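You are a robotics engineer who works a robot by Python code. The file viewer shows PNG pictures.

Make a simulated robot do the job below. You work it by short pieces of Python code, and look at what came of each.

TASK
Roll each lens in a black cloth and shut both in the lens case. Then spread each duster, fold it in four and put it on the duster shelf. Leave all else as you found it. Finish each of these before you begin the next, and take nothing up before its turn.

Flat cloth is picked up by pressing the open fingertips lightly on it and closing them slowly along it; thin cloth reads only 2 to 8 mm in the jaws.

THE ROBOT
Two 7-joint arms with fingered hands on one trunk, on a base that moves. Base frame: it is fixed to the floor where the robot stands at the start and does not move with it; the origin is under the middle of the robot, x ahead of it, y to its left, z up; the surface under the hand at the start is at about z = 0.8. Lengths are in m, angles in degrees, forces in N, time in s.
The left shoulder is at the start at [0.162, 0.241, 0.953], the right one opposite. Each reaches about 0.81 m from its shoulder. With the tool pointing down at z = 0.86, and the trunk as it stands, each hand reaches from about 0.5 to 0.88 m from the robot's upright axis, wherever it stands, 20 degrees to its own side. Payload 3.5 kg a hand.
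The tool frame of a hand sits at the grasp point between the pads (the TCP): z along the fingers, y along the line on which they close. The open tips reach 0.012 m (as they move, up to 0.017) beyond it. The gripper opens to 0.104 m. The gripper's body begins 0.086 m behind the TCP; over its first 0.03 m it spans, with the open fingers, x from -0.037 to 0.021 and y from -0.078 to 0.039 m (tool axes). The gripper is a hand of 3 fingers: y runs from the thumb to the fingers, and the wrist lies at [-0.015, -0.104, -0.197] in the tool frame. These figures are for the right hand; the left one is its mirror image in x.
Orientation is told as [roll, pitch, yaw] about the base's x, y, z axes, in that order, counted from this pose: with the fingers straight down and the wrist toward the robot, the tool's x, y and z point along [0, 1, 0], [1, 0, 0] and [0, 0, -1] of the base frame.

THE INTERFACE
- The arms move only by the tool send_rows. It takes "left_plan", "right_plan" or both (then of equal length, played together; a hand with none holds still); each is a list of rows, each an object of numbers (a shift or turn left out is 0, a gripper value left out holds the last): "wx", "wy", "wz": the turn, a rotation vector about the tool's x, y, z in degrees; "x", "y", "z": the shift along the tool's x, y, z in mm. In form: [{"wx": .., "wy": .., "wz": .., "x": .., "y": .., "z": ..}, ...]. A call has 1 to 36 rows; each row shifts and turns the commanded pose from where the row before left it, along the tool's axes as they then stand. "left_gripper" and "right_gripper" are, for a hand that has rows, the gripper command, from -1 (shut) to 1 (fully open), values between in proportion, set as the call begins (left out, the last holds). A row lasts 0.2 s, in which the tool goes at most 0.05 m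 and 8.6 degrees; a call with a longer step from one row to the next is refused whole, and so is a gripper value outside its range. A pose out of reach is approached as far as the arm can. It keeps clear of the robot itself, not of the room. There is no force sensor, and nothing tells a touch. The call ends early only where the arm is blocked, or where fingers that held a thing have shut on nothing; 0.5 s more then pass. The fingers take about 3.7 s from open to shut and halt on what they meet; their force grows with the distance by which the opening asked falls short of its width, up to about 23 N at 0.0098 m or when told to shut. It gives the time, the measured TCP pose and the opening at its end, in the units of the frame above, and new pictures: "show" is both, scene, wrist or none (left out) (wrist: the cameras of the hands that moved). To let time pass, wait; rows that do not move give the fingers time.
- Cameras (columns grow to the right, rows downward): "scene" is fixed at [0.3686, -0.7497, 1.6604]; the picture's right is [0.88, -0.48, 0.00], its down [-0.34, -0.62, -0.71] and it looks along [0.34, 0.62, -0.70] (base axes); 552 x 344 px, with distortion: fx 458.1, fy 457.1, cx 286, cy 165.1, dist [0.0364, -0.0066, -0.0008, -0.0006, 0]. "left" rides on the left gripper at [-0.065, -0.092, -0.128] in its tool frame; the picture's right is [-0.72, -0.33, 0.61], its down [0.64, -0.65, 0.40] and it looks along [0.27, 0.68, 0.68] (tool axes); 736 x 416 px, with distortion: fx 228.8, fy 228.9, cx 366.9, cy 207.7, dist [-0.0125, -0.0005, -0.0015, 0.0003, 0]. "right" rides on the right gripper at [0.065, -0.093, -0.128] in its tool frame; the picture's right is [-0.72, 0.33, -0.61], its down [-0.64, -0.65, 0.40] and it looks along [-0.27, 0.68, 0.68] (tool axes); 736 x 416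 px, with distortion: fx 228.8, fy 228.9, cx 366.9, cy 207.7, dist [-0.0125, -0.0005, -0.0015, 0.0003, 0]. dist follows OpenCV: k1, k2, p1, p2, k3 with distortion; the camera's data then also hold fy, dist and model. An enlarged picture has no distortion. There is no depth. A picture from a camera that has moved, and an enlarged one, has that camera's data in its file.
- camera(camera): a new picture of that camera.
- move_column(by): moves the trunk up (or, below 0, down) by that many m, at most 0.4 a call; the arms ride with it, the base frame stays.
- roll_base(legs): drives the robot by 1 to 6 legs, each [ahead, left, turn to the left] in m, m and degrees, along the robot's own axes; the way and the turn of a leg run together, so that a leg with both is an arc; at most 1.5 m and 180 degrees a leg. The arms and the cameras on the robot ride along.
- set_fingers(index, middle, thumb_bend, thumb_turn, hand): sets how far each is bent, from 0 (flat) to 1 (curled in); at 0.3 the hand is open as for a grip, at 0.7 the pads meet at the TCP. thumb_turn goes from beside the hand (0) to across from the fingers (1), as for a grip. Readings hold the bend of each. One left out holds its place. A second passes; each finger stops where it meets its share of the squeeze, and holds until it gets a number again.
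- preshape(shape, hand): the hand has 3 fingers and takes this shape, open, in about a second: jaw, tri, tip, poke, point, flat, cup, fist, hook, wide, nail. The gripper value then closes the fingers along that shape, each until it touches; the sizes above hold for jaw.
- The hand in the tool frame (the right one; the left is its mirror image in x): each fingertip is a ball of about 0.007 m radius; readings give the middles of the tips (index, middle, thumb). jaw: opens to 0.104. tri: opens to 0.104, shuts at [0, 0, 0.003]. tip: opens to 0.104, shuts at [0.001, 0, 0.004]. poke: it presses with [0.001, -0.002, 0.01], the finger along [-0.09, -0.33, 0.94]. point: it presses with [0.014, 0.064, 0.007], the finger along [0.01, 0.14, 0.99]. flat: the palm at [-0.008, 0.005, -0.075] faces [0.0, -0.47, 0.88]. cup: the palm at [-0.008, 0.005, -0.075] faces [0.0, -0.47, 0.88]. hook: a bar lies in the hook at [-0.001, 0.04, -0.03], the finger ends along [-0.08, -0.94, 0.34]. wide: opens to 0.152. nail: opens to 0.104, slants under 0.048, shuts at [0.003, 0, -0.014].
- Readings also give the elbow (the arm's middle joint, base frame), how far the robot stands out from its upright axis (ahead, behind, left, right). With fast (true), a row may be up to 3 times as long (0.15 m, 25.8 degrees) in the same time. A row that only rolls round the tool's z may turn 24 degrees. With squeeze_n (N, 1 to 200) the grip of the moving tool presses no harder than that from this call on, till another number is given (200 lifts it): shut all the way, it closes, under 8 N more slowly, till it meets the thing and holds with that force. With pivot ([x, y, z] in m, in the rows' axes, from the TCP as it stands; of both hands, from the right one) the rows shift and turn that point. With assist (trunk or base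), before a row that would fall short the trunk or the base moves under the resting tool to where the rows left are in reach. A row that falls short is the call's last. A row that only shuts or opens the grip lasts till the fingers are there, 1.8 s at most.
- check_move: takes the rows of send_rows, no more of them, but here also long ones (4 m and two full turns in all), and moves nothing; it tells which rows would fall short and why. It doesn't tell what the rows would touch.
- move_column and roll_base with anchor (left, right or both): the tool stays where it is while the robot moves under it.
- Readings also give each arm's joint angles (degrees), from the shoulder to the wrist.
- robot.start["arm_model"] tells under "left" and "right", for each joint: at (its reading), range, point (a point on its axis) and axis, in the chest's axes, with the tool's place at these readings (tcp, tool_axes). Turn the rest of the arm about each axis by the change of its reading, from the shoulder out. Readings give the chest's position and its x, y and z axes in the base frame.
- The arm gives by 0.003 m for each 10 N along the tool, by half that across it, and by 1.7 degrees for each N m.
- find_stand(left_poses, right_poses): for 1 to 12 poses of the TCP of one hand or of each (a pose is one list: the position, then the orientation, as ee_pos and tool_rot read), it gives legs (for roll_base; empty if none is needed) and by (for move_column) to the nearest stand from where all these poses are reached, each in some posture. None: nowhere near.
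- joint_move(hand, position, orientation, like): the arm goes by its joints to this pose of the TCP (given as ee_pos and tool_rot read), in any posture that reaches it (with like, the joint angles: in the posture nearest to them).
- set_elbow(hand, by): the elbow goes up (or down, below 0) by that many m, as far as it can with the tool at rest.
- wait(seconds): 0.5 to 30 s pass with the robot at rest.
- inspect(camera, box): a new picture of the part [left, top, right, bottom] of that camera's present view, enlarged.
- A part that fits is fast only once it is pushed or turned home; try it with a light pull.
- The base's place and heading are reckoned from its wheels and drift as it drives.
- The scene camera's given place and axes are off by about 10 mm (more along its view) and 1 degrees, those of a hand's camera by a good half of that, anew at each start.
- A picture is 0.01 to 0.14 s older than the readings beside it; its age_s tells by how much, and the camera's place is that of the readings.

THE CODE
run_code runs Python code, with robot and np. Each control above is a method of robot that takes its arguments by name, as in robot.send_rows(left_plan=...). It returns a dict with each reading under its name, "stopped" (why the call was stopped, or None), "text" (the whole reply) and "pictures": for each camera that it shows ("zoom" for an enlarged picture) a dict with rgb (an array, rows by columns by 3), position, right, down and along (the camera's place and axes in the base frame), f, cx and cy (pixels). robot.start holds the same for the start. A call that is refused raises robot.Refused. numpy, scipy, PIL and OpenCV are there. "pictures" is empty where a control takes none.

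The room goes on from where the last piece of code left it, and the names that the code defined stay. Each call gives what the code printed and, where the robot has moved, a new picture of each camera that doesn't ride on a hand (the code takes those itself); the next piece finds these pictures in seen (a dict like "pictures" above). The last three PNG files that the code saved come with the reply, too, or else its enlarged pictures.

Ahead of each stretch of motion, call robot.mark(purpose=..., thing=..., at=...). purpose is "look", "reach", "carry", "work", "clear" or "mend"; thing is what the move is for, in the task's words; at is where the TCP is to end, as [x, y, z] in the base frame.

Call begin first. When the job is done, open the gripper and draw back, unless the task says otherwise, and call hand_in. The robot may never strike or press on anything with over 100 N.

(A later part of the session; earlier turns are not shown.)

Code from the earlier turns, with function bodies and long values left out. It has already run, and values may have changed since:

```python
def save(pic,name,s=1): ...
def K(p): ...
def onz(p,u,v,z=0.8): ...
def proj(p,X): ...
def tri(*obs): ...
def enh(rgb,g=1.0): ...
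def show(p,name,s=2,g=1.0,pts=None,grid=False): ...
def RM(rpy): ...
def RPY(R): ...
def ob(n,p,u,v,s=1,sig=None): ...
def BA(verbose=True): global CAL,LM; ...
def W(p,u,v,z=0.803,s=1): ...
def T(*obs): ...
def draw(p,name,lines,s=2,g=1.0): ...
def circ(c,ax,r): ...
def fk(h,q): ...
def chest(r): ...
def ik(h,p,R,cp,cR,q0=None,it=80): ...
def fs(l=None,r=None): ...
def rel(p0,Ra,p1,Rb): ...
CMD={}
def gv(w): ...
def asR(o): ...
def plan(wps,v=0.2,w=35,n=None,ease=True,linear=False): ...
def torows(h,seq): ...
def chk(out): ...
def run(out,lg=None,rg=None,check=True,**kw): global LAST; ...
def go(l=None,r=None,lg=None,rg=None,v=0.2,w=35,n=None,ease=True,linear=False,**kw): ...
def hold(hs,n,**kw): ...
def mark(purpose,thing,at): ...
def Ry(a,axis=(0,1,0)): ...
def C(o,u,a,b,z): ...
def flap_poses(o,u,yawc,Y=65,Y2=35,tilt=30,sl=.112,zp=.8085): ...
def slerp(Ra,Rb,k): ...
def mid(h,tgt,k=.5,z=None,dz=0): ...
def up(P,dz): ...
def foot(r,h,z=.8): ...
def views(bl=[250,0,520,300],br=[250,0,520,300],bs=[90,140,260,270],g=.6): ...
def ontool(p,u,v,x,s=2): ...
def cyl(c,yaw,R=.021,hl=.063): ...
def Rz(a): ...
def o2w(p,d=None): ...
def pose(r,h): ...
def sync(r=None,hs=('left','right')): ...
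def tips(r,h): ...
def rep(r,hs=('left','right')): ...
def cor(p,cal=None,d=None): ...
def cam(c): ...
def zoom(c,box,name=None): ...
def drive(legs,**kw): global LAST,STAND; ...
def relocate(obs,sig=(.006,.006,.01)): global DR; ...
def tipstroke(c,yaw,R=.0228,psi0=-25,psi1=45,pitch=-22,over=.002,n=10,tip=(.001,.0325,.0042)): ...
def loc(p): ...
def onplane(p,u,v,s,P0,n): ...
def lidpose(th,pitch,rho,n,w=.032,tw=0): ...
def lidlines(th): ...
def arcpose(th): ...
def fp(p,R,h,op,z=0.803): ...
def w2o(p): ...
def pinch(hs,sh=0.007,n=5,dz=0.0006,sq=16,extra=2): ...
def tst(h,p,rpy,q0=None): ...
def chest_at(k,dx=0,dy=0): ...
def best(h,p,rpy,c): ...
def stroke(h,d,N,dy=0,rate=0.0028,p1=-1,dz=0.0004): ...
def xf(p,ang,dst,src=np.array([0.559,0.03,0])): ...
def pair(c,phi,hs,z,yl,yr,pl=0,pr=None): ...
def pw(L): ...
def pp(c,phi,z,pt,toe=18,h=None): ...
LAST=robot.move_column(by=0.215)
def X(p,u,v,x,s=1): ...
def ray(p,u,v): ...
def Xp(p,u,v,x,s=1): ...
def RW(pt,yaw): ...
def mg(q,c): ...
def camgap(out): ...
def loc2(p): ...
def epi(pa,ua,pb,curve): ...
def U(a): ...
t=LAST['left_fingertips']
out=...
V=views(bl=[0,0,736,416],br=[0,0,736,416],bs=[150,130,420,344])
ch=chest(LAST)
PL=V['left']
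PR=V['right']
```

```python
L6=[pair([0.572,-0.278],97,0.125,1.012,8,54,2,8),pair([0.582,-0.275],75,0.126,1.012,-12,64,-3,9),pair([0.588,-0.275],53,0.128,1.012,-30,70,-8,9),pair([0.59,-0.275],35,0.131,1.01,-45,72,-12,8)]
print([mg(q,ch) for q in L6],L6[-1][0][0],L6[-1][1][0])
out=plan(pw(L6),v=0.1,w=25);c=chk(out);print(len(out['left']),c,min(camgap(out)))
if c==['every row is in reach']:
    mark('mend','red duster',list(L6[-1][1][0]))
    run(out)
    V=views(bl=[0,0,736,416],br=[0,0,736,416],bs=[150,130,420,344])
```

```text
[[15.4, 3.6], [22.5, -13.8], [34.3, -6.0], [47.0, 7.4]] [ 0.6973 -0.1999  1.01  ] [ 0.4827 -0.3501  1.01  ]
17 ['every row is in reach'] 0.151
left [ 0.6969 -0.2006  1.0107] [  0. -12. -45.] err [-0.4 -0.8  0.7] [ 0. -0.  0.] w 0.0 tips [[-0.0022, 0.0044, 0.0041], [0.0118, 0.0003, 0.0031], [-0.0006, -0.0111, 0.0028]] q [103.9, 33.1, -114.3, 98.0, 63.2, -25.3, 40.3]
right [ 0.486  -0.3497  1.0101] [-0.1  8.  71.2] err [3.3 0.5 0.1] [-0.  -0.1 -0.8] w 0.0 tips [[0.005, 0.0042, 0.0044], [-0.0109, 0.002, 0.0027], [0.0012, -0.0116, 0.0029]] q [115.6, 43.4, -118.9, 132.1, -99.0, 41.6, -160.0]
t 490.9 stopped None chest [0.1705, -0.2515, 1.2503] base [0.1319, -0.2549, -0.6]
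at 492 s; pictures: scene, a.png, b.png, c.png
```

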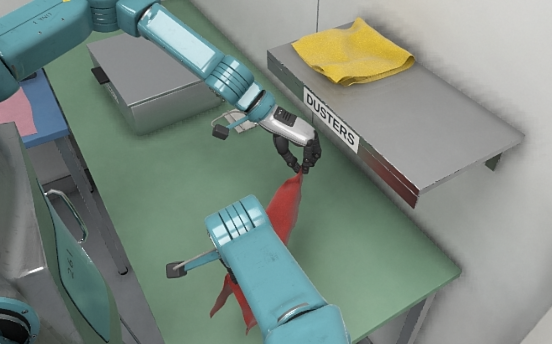

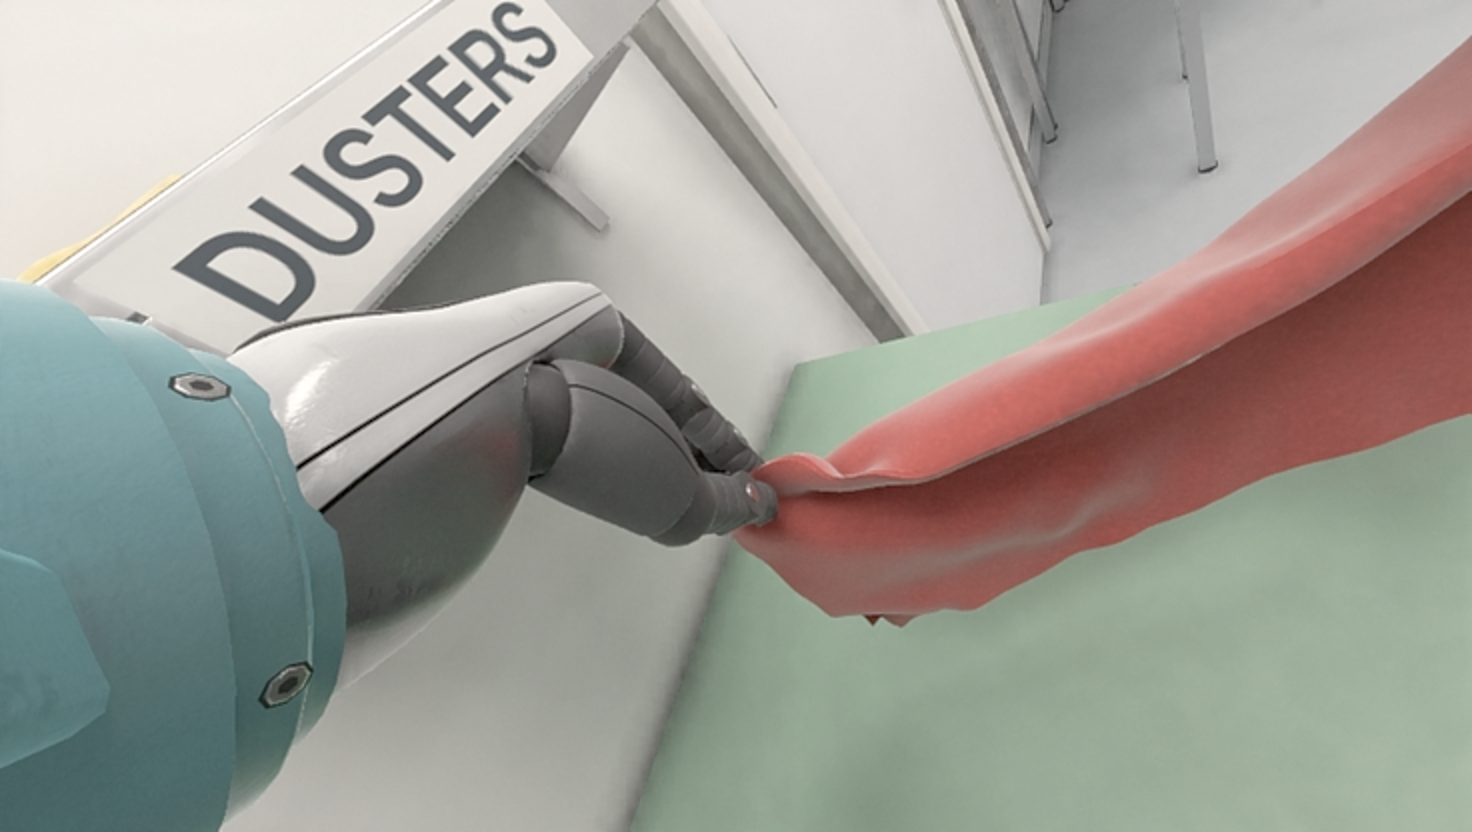

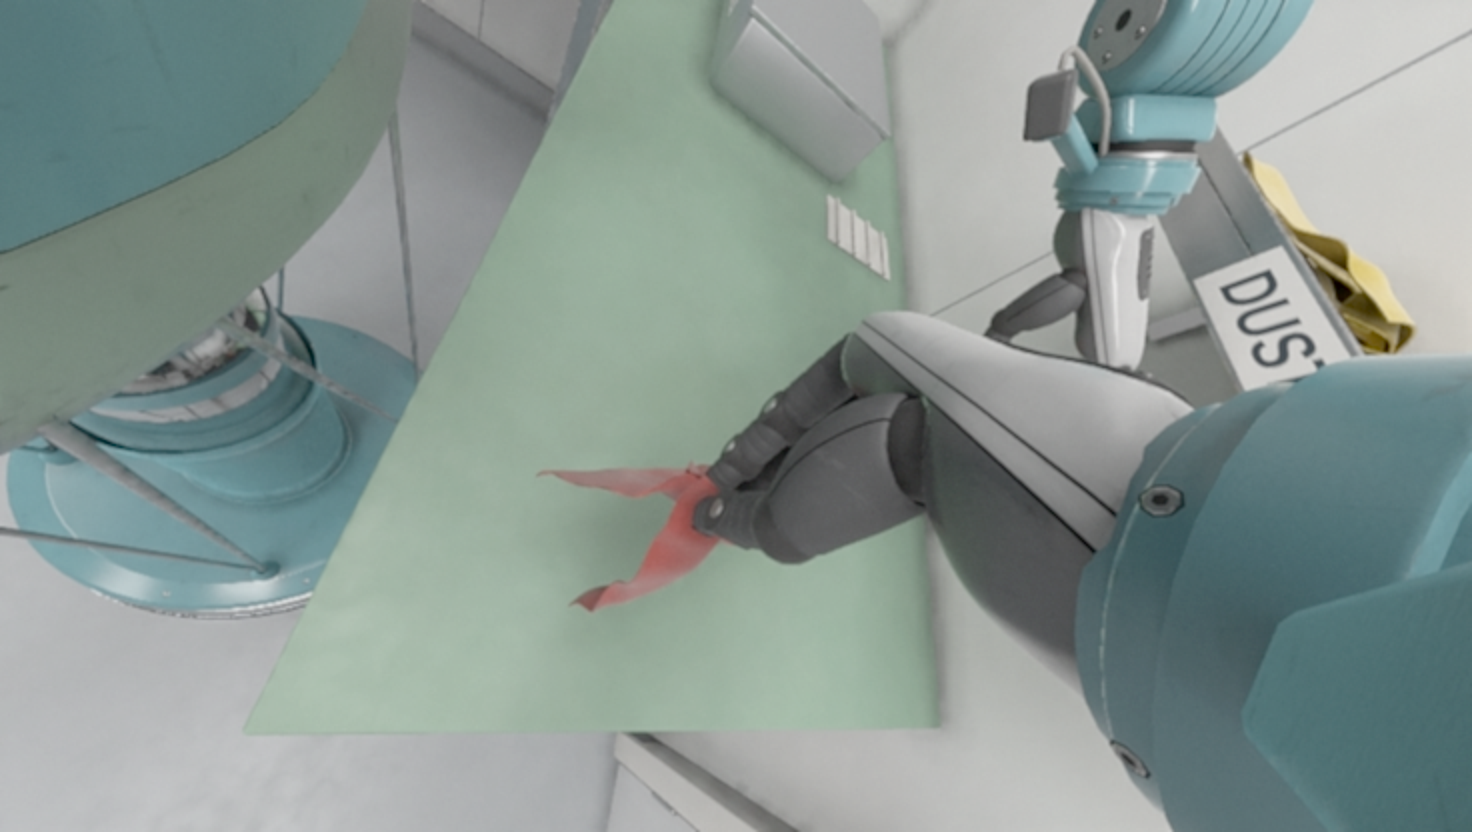

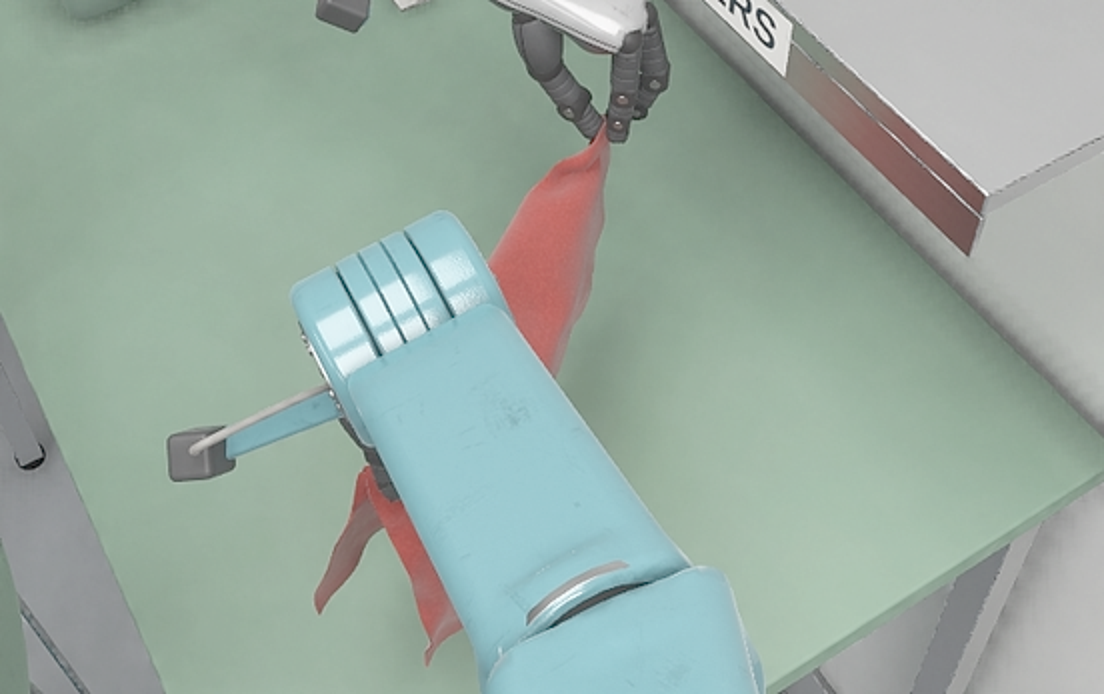

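```python
PS=V['scene'];PL=V['left'];PR=V['right']
print('inner corner',T((PS,318,614,2),(PR,537,474,2)),'outer corner',T((PS,427,667,2),(PR,570,604,2)))
pl=np.array(CMD['left'][0]);pr=np.array(CMD['right'][0])
nrm=np.r_[U(125),0]
def Pl(p,u,v,off=0,s=2):
    o,d=ray(cor(p),(u+.5)/s-.5,(v+.5)/s-.5);t=((pl+nrm*off-o)@nrm)/(d@nrm);X_=o+t*d
    return (round(float((pl-X_)[:2]@U(35)),3),round(float(X_[2]),3))
for off in (0,0.012):
    print(off,'L near ridge',[Pl(PL,*uv,off) for uv in [(835,490),(930,477),(1100,405),(1300,295),(1470,195)]])
print('L far ridge',[Pl(PL,*uv,-0.005) for uv in [(835,447),(1000,370),(1200,250),(1470,40)]])
print('S top',[Pl(PS,*uv,0.01) for uv in [(590,150),(555,167),(520,210),(490,258)]])
print('left bottom',[Pl(PL,*uv) for uv in [(872,626),(903,627),(830,615),(975,610),(1200,515),(1470,415)]])
za=zoom('left',[350,210,530,340]);show(za,'a.png',2,0.6)
zb=zoom('right',[245,205,385,325]);show(zb,'b.png',2,0.6)
zc=zoom('scene',[195,255,275,344]);show(zc,'c.png',2,0.6)
```

```text
inner corner (array([ 0.4327, -0.3263,  0.8542]), [0.0023, 0.0023]) outer corner (array([ 0.4706, -0.3987,  0.8854]), [0.0016, 0.0016])
0 L near ridge [(0.022, 0.978), (0.055, 0.956), (0.118, 0.948), (0.174, 0.953), (0.209, 0.958)]
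0.012 L near ridge [(0.029, 0.993), (0.058, 0.973), (0.114, 0.966), (0.164, 0.97), (0.195, 0.975)]
L far ridge [(0.035, 0.995), (0.097, 0.985), (0.156, 0.987), (0.207, 1.002)]
S top [(0.004, 0.987), (0.052, 1.019), (0.097, 1.028), (0.133, 1.025)]
left bottom [(-0.04, 0.841), (-0.027, 0.822), (-0.049, 0.876), (0.016, 0.809), (0.137, 0.826), (0.229, 0.827)]
at 493 s; pictures: a.png, b.png, c.png
```

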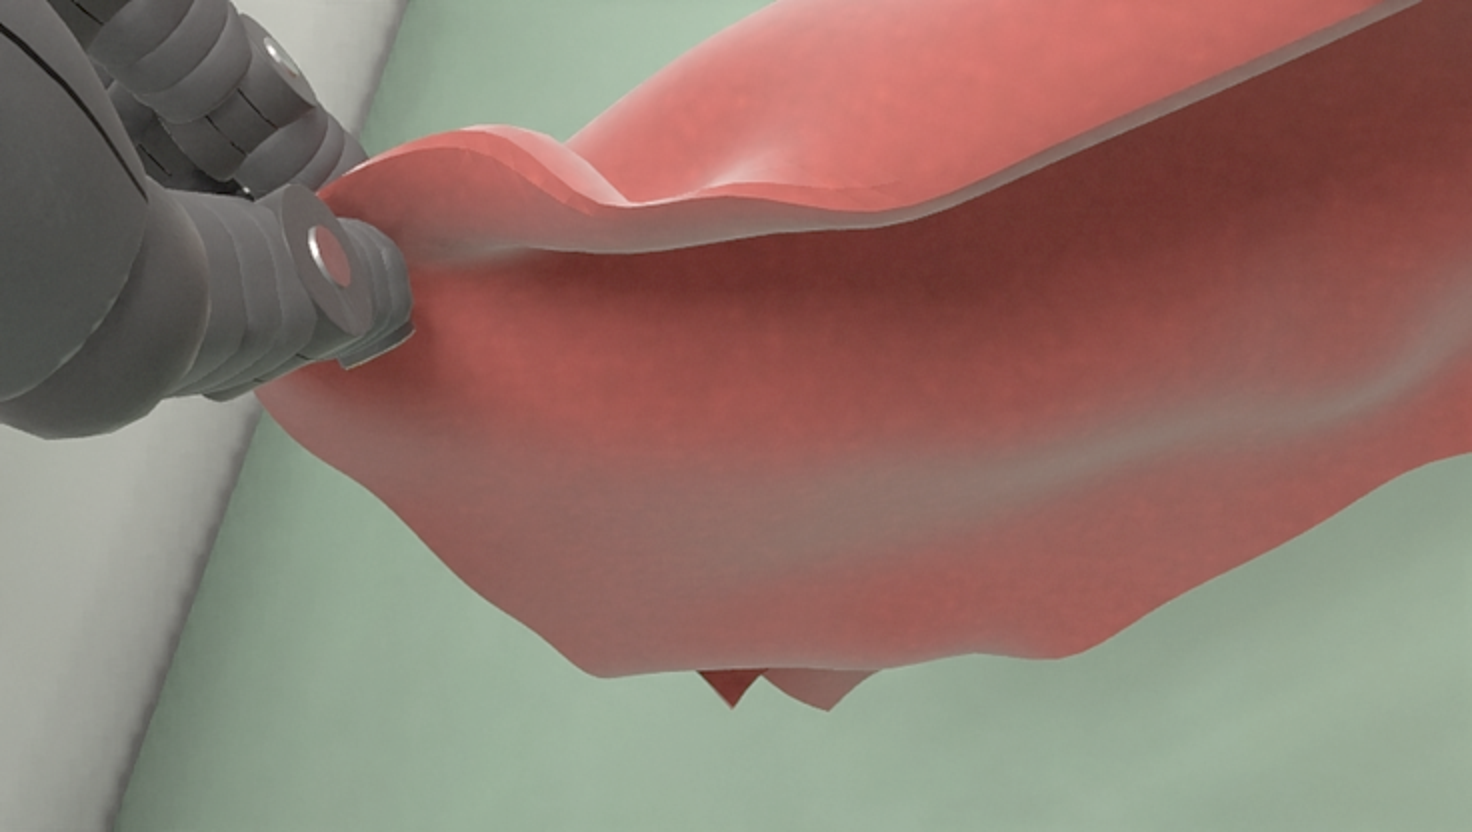

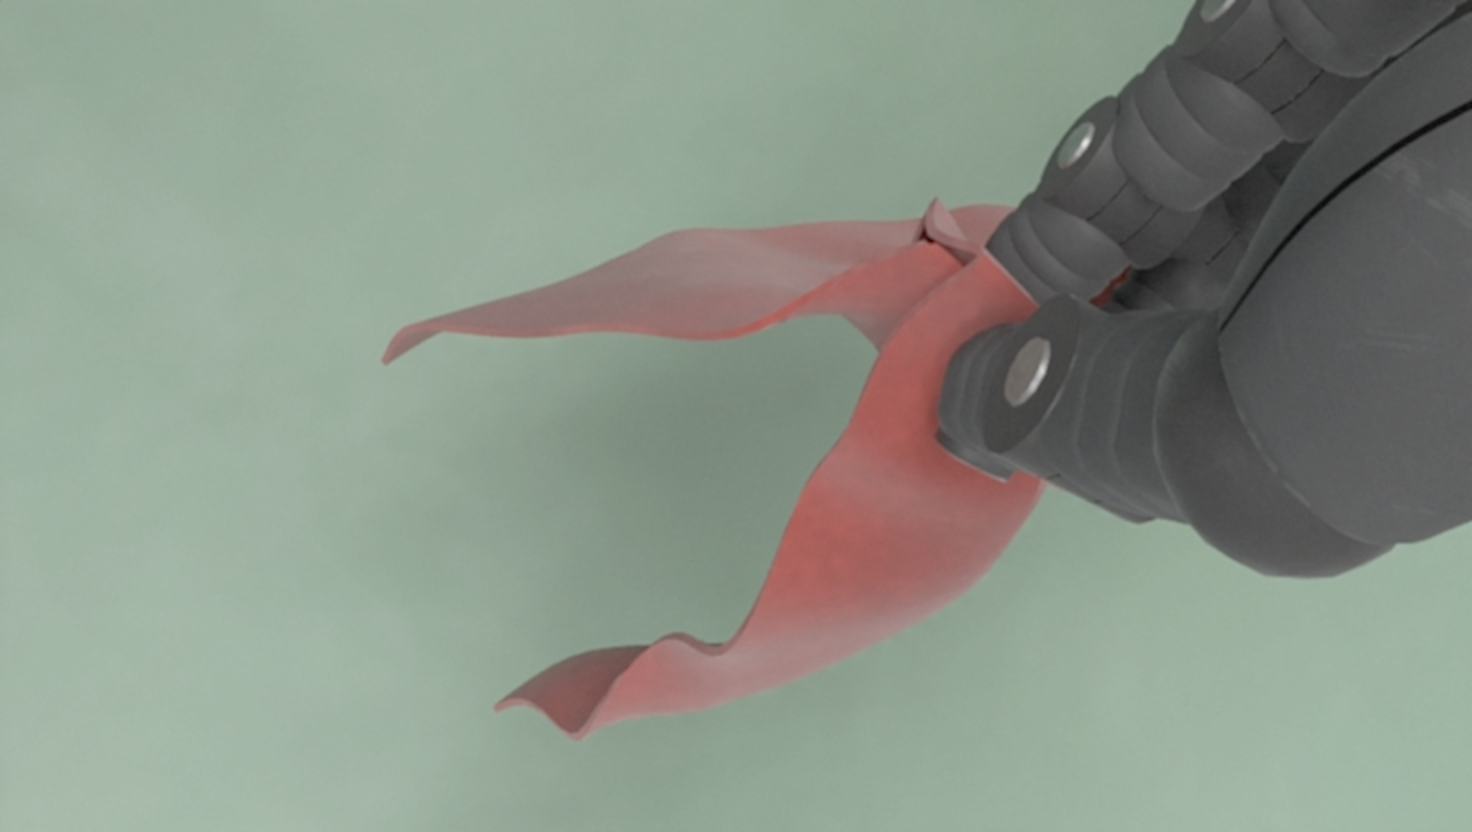

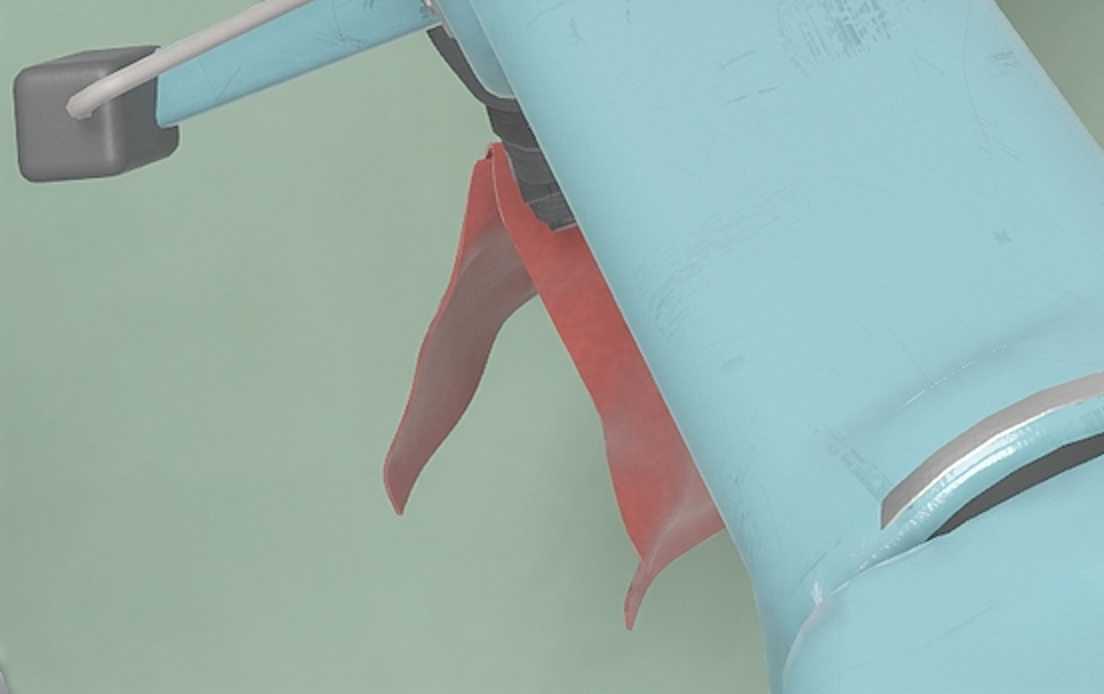

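```python
def prL(c,phi,hs,z,yl,tl,yr,pr_):
    e=U(phi);return ((np.r_[np.array(c)+e*hs,z],RW(tl,yl)),(np.r_[np.array(c)-e*hs,z],RM([0,pr_,yr])))
phi=13;c1=np.array([0.592,-0.352]);g=U(phi+90);hs=0.1355
for yr_,pr_ in [(60,10),(55,18),(65,18)]:
    L7=[prL([0.59,-0.315],24,0.134,1.01,-55,-16,66,9),prL(c1,phi,hs,1.003,-65,-22,yr_,pr_)]+[prL(c1+g*s,phi,hs,z,-65,tl,yr_,pr_) for s,z,tl in [(0.03,0.982,-20),(0.08,0.96,-16),(0.13,0.914,-12),(0.18,0.863,-7),(0.22,0.823,-4)]]
    print(yr_,pr_,[mg(q,ch) for q in L7])
print(L7[-1][0][0],L7[-1][1][0])
cs=c1+g*(0.22-0.08)
print(cs,mg(pp(cs+U(phi)*0.005,phi+90,0.811,0,19,0.056),ch))
```

```text
60 10 [[45.5, 7.3], [35.2, 4.3], [40.1, 5.1], [47.7, 8.0], [53.7, 15.2], [57.5, 23.3], [59.4, 19.8]]
55 18 [[45.5, 7.3], [35.2, 7.9], [40.1, 9.1], [47.7, 12.6], [53.7, 20.1], [57.5, 31.0], [59.4, 23.5]]
65 18 [[45.5, 7.3], [35.2, 9.3], [40.1, 10.5], [47.7, 13.9], [53.7, 21.2], [57.5, 31.4], [59.4, 23.2]]
[ 0.6745 -0.1072  0.823 ] [ 0.4105 -0.1681  0.823 ]
[ 0.5605 -0.2156] [32.4, 7.6]
at 493 s; pictures: none, as the robot has not moved
```

```python
sync()
yr_,pr_=65,18
L7=[prL([0.592,-0.315],24,0.133,1.01,-55,-17,68,13),prL(c1,phi,hs,1.003,-65,-22,yr_,pr_)]
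out=plan(pw(L7),v=0.1,w=22);c=chk(out);print(len(out['left']),c)
mark('mend','red duster',[0.4105,-0.168,0.823])
if c==['every row is in reach']:
    run(out)
    L8=[prL(c1+g*s,phi,hs,z,-65,tl,yr_,pr_) for s,z,tl in [(0.028,0.982,-20),(0.08,0.96,-16),(0.13,0.914,-12),(0.18,0.863,-7),(0.22,0.824,-4)]]
    out=plan(pw(L8),v=0.1,w=22);c=chk(out);print(len(out['left']),c)
    V=views(bl=[0,0,736,416],br=[0,0,736,416],bs=[150,130,420,344])
```

```text
9 ['every row is in reach']
left [ 0.7247 -0.3222  1.0028] [ 20.   -9.  -66.7] err [ 0.7 -0.7 -0.2] [ 0.1  0.1 -0.1] w 0.0 tips [[-0.0022, 0.0044, 0.0041], [0.0118, 0.0003, 0.0031], [-0.0006, -0.0111, 0.0028]] q [104.1, 8.1, -117.2, 80.0, 62.7, -24.1, 26.2]
right [ 0.4606 -0.3834  1.0022] [-0.2 18.2 64.7] err [ 0.6 -1.  -0.8] [-0.3 -0.1 -0.2] w 0.0 tips [[0.005, 0.0042, 0.0044], [-0.0109, 0.002, 0.0027], [0.0012, -0.0116, 0.0029]] q [118.4, 42.6, -120.9, 136.0, -98.7, 51.1, -150.6]
t 495.2 stopped None chest [0.1708, -0.2516, 1.2494] base [0.1319, -0.2549, -0.6]
17 ['every row is in reach']
at 496 s; pictures: scene, a.png, b.png, c.png
```

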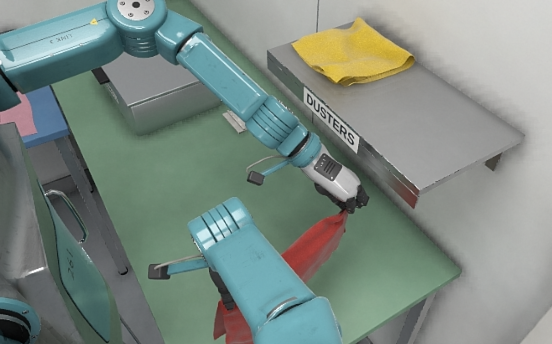

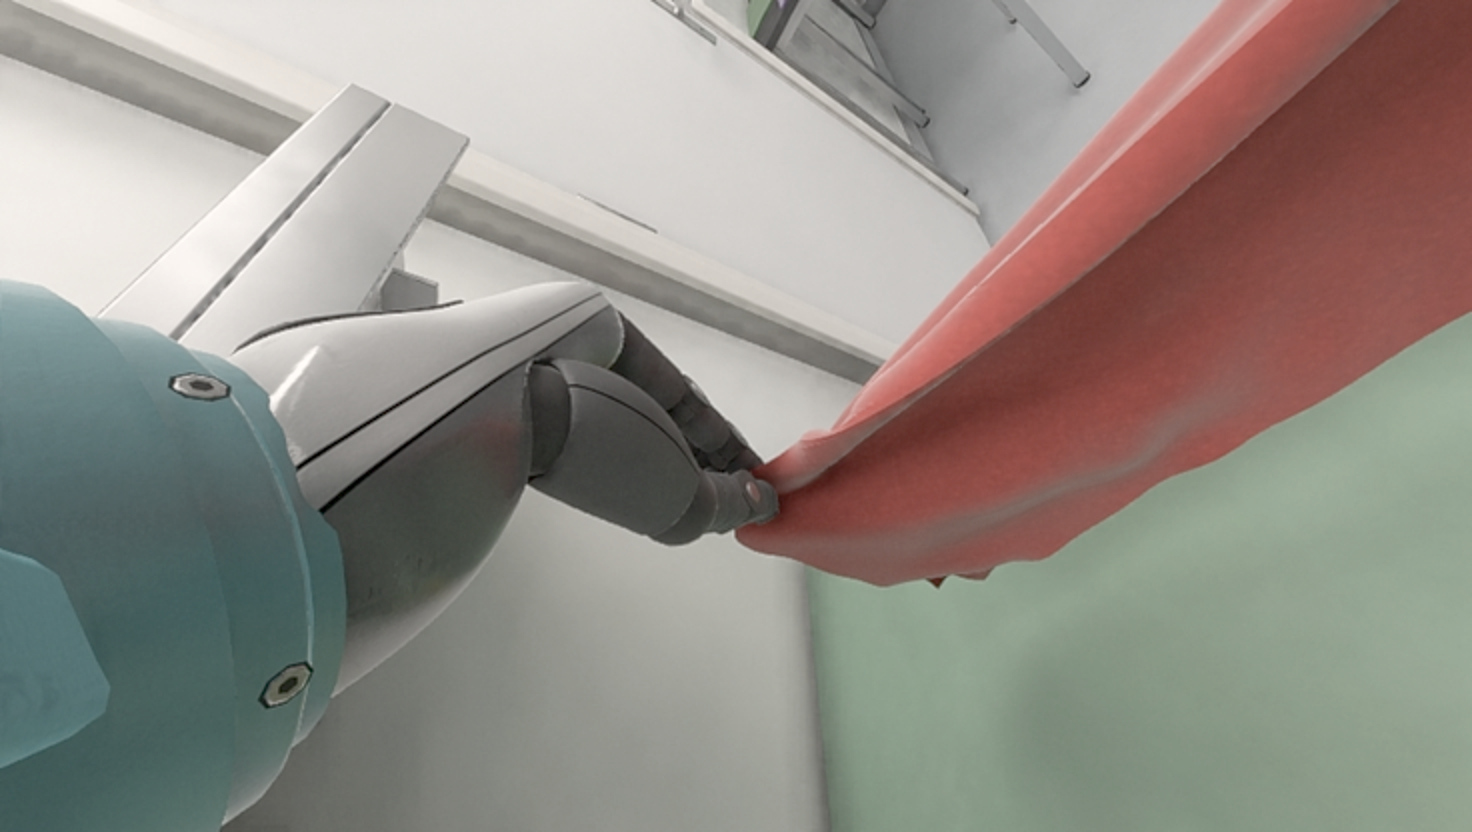

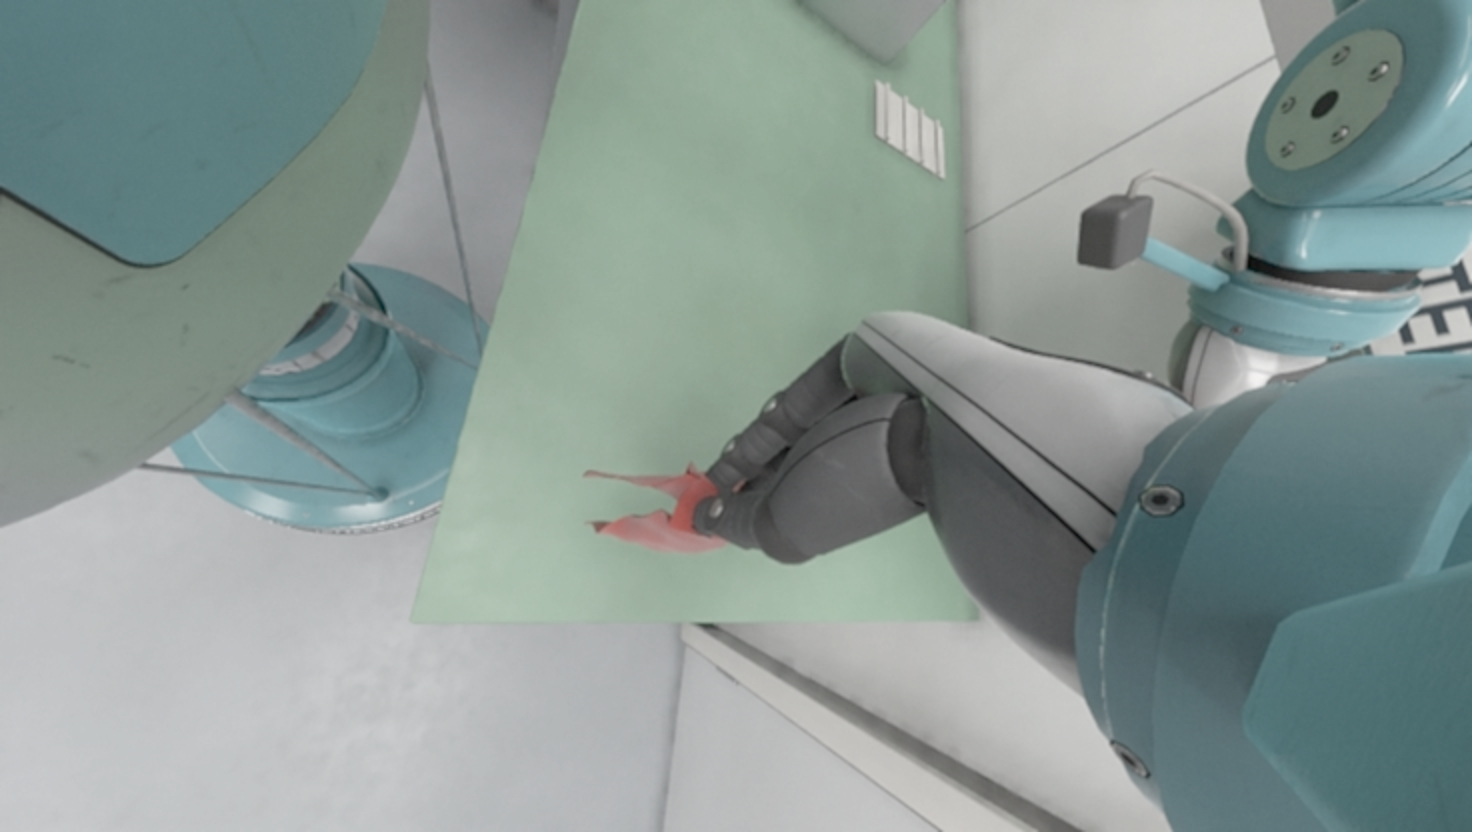

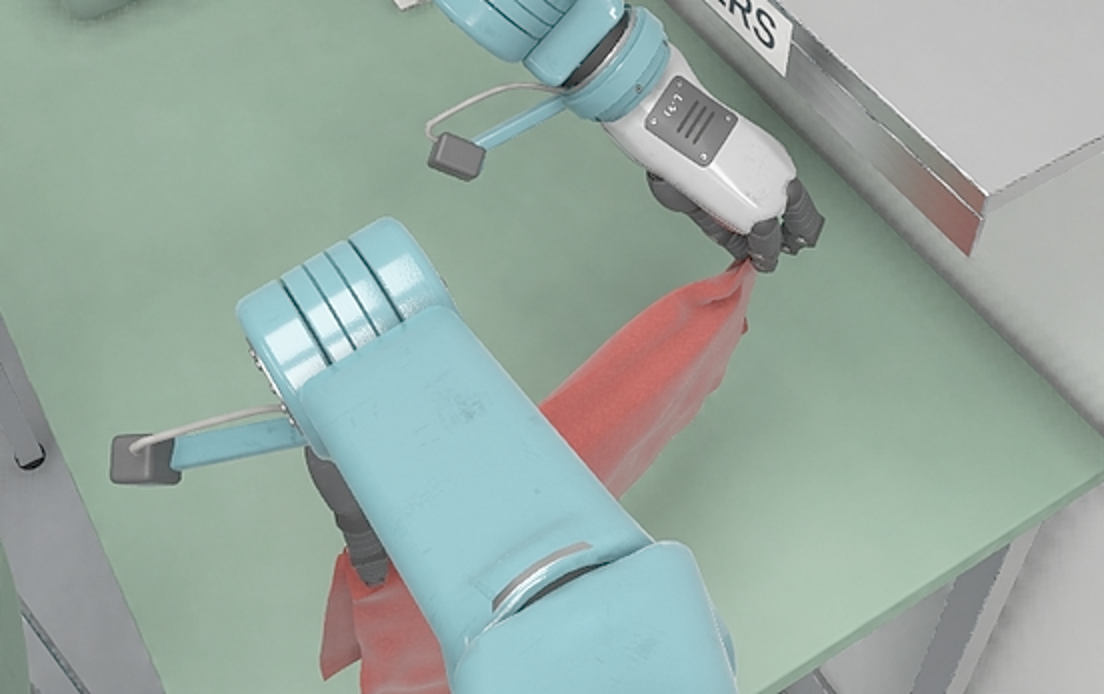

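```python
PS=V['scene'];PL=V['left'];PR=V['right']
print(T((PS,322,678,2),(PR,584,474,2)),T((PS,746,331,2),(PL,938,588,2)))
L8=[prL(c1+g*s,phi,hs,z,-65,tl,yr_,pr_) for s,z,tl in [(0.012,0.972,-20),(0.066,0.95,-16),(0.125,0.906,-12),(0.18,0.859,-7),(0.222,0.824,-4)]]
out=plan(pw(L8),v=0.1,w=22);c=chk(out);print(len(out['left']),c)
if c==['every row is in reach']:
    run(out)
    V=views(bl=[0,0,736,416],br=[0,0,736,416],bs=[130,150,400,344])
```

```text
(array([ 0.4202, -0.3769,  0.8864]), [0.0003, 0.0003]) (array([ 0.7472, -0.2926,  0.8728]), [0.0035, 0.0035])
17 ['every row is in reach']
left [ 0.674  -0.105   0.8236] [  3.7  -1.9 -64.9] err [-0.1  0.2 -0.4] [-0.2 -0.2  0.2] w 0.0 tips [[-0.0022, 0.0044, 0.0041], [0.0118, 0.0003, 0.0031], [-0.0006, -0.0111, 0.0028]] q [77.9, 36.0, -107.7, 75.8, 107.7, -24.0, -42.7]
right [ 0.4113 -0.1669  0.8234] [-0.3 18.3 64.8] err [ 1.2 -0.7 -0.6] [-0.4 -0.1 -0.1] w 0.0 tips [[0.005, 0.0042, 0.0044], [-0.0109, 0.002, 0.0027], [0.0012, -0.0116, 0.0029]] q [77.1, -1.9, -114.6, 101.1, -129.7, 59.5, -126.9]
t 499.9 stopped None chest [0.1705, -0.2515, 1.2504] base [0.1319, -0.2549, -0.6]
at 500 s; pictures: scene, a.png, b.png, c.png
```

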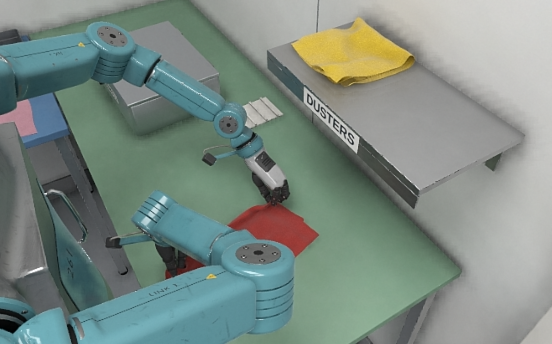

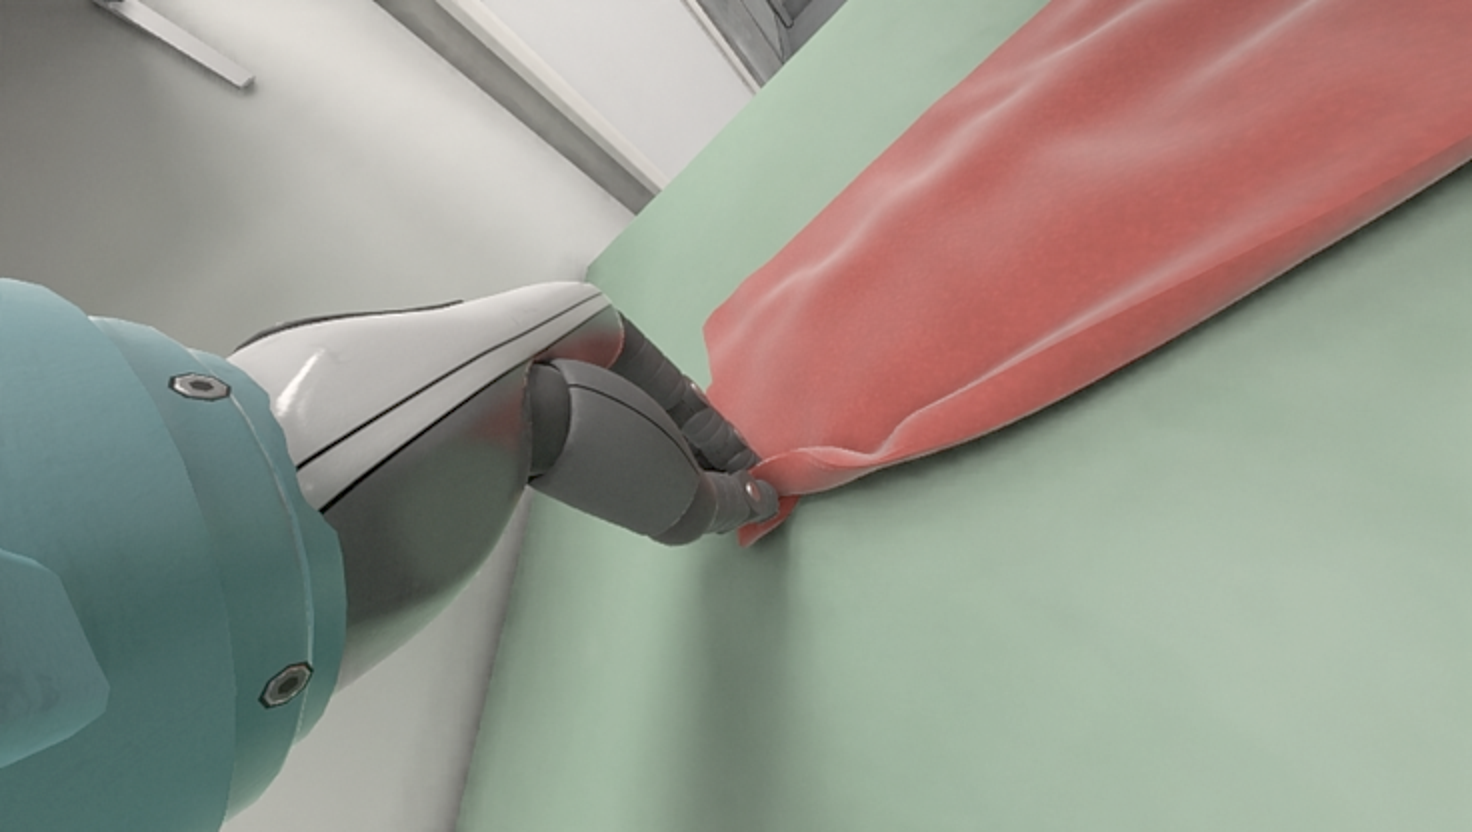

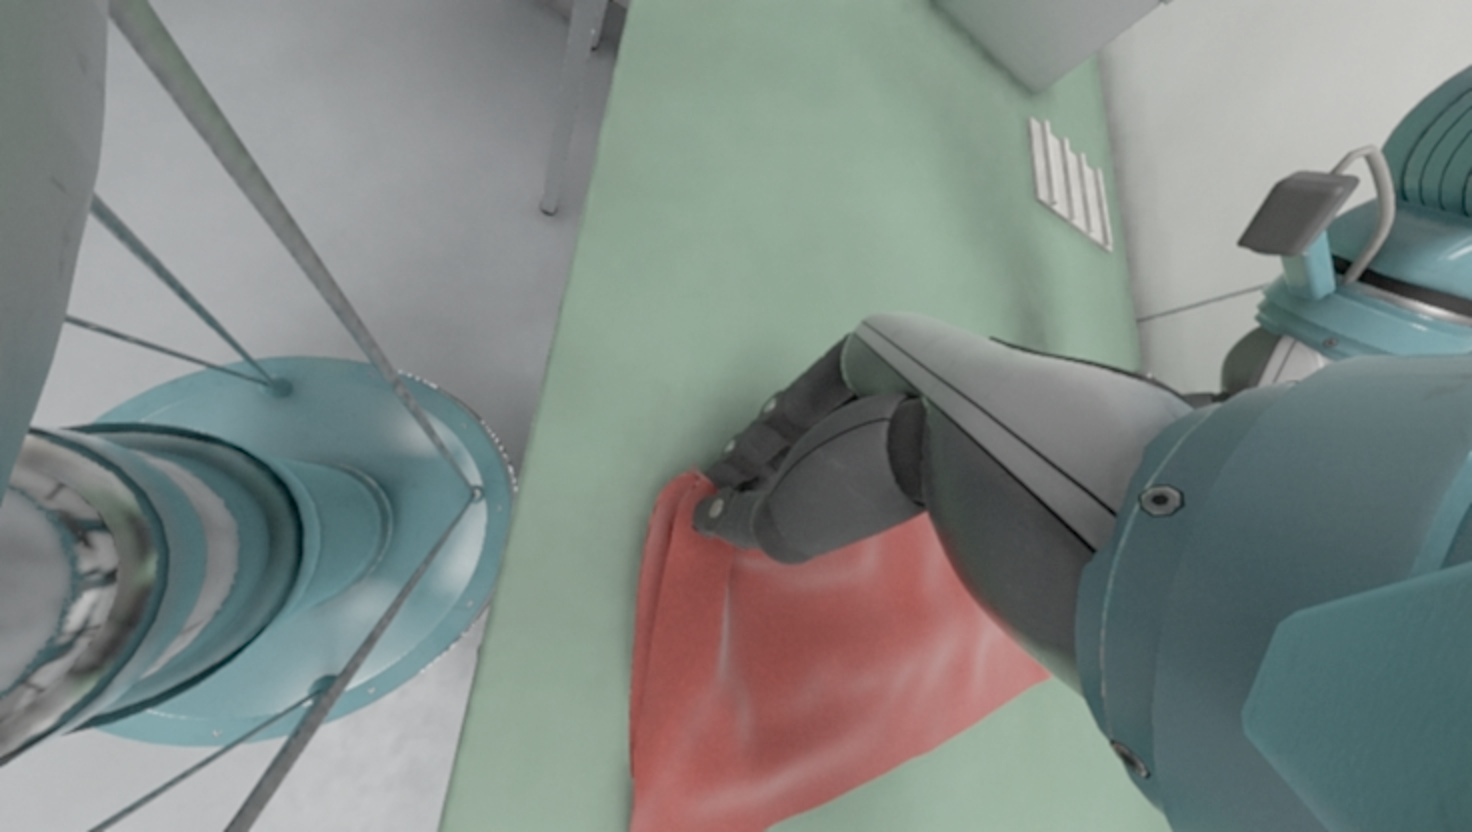

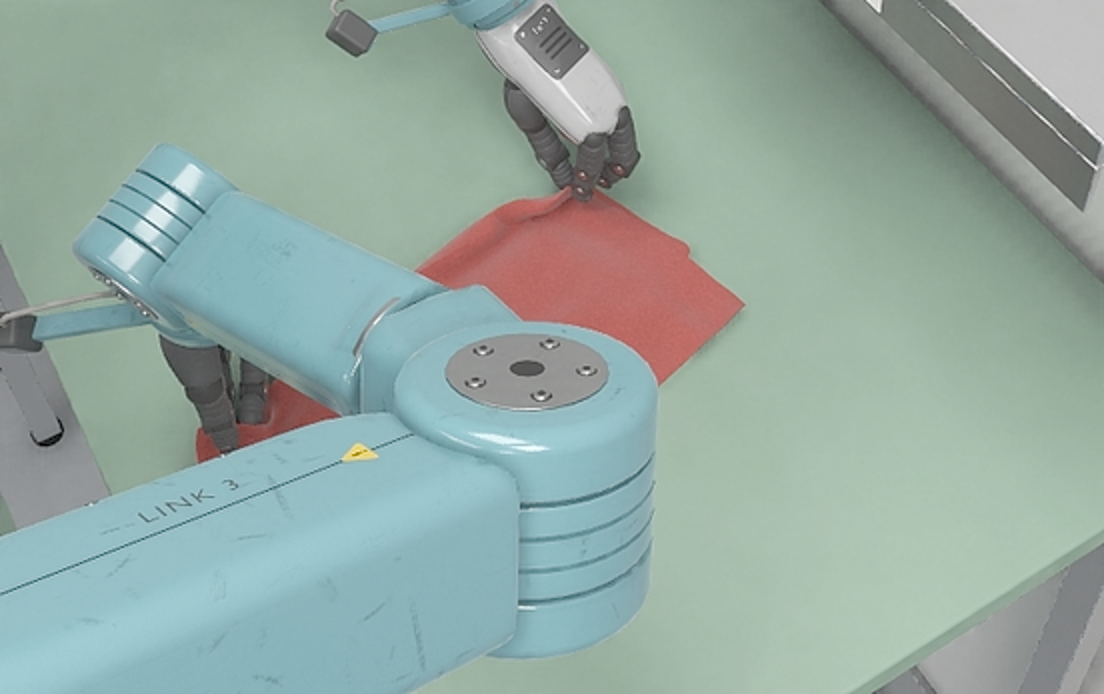

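```python
PS=V['scene'];PL=V['left'];PR=V['right']
O=np.array(CMD['right'][0][:2]);e1=U(13);e2=U(-77)
def lc(p): q=np.array(p[:2])-O;return (round(float(q@e1),3),round(float(q@e2),3))
print('top far corner',lc(W(PS,746,305,0.804,2)),lc(W(PL,703,328,0.804,2)),'bump',lc(W(PS,688,246,0.804,2)),'grip end',lc(W(PS,600,190,0.808,2)))
print('open edge L',[lc(W(PL,*uv,0.804,2)) for uv in [(750,277),(900,140),(1050,0)]])
print('open edge R',[lc(W(PR,*uv,0.804,2)) for uv in [(1048,675),(930,752),(770,828)]])
print('fold edge L',[lc(W(PL,*uv,0.81,2)) for uv in [(745,547),(800,497),(1000,430),(1250,292),(1470,158)]])
print('near end R',[lc(W(PR,*uv,0.804,2)) for uv in [(665,490),(642,570),(632,700),(633,830)]])
za=zoom('scene',[255,190,335,265]);show(za,'a.png',2,0.6)
zb=zoom('right',[280,215,540,416]);show(zb,'b.png',2,0.6)
zc=zoom('left',[330,0,560,290]);show(zc,'c.png',2,0.6)
```

```text
top far corner (0.296, 0.135) (0.295, 0.13) bump (0.301, 0.076) grip end (0.287, 0.004)
open edge L [(0.252, 0.138), (0.15, 0.14), (0.077, 0.144)]
open edge R [(0.25, 0.135), (0.126, 0.144), (0.024, 0.142)]
fold edge L [(0.287, -0.02), (0.256, -0.011), (0.186, -0.023), (0.125, -0.02), (0.087, -0.015)]
near end R [(-0.02, -0.002), (-0.03, 0.03), (-0.035, 0.077), (-0.035, 0.121)]
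at 500 s; pictures: a.png, b.png, c.png
```

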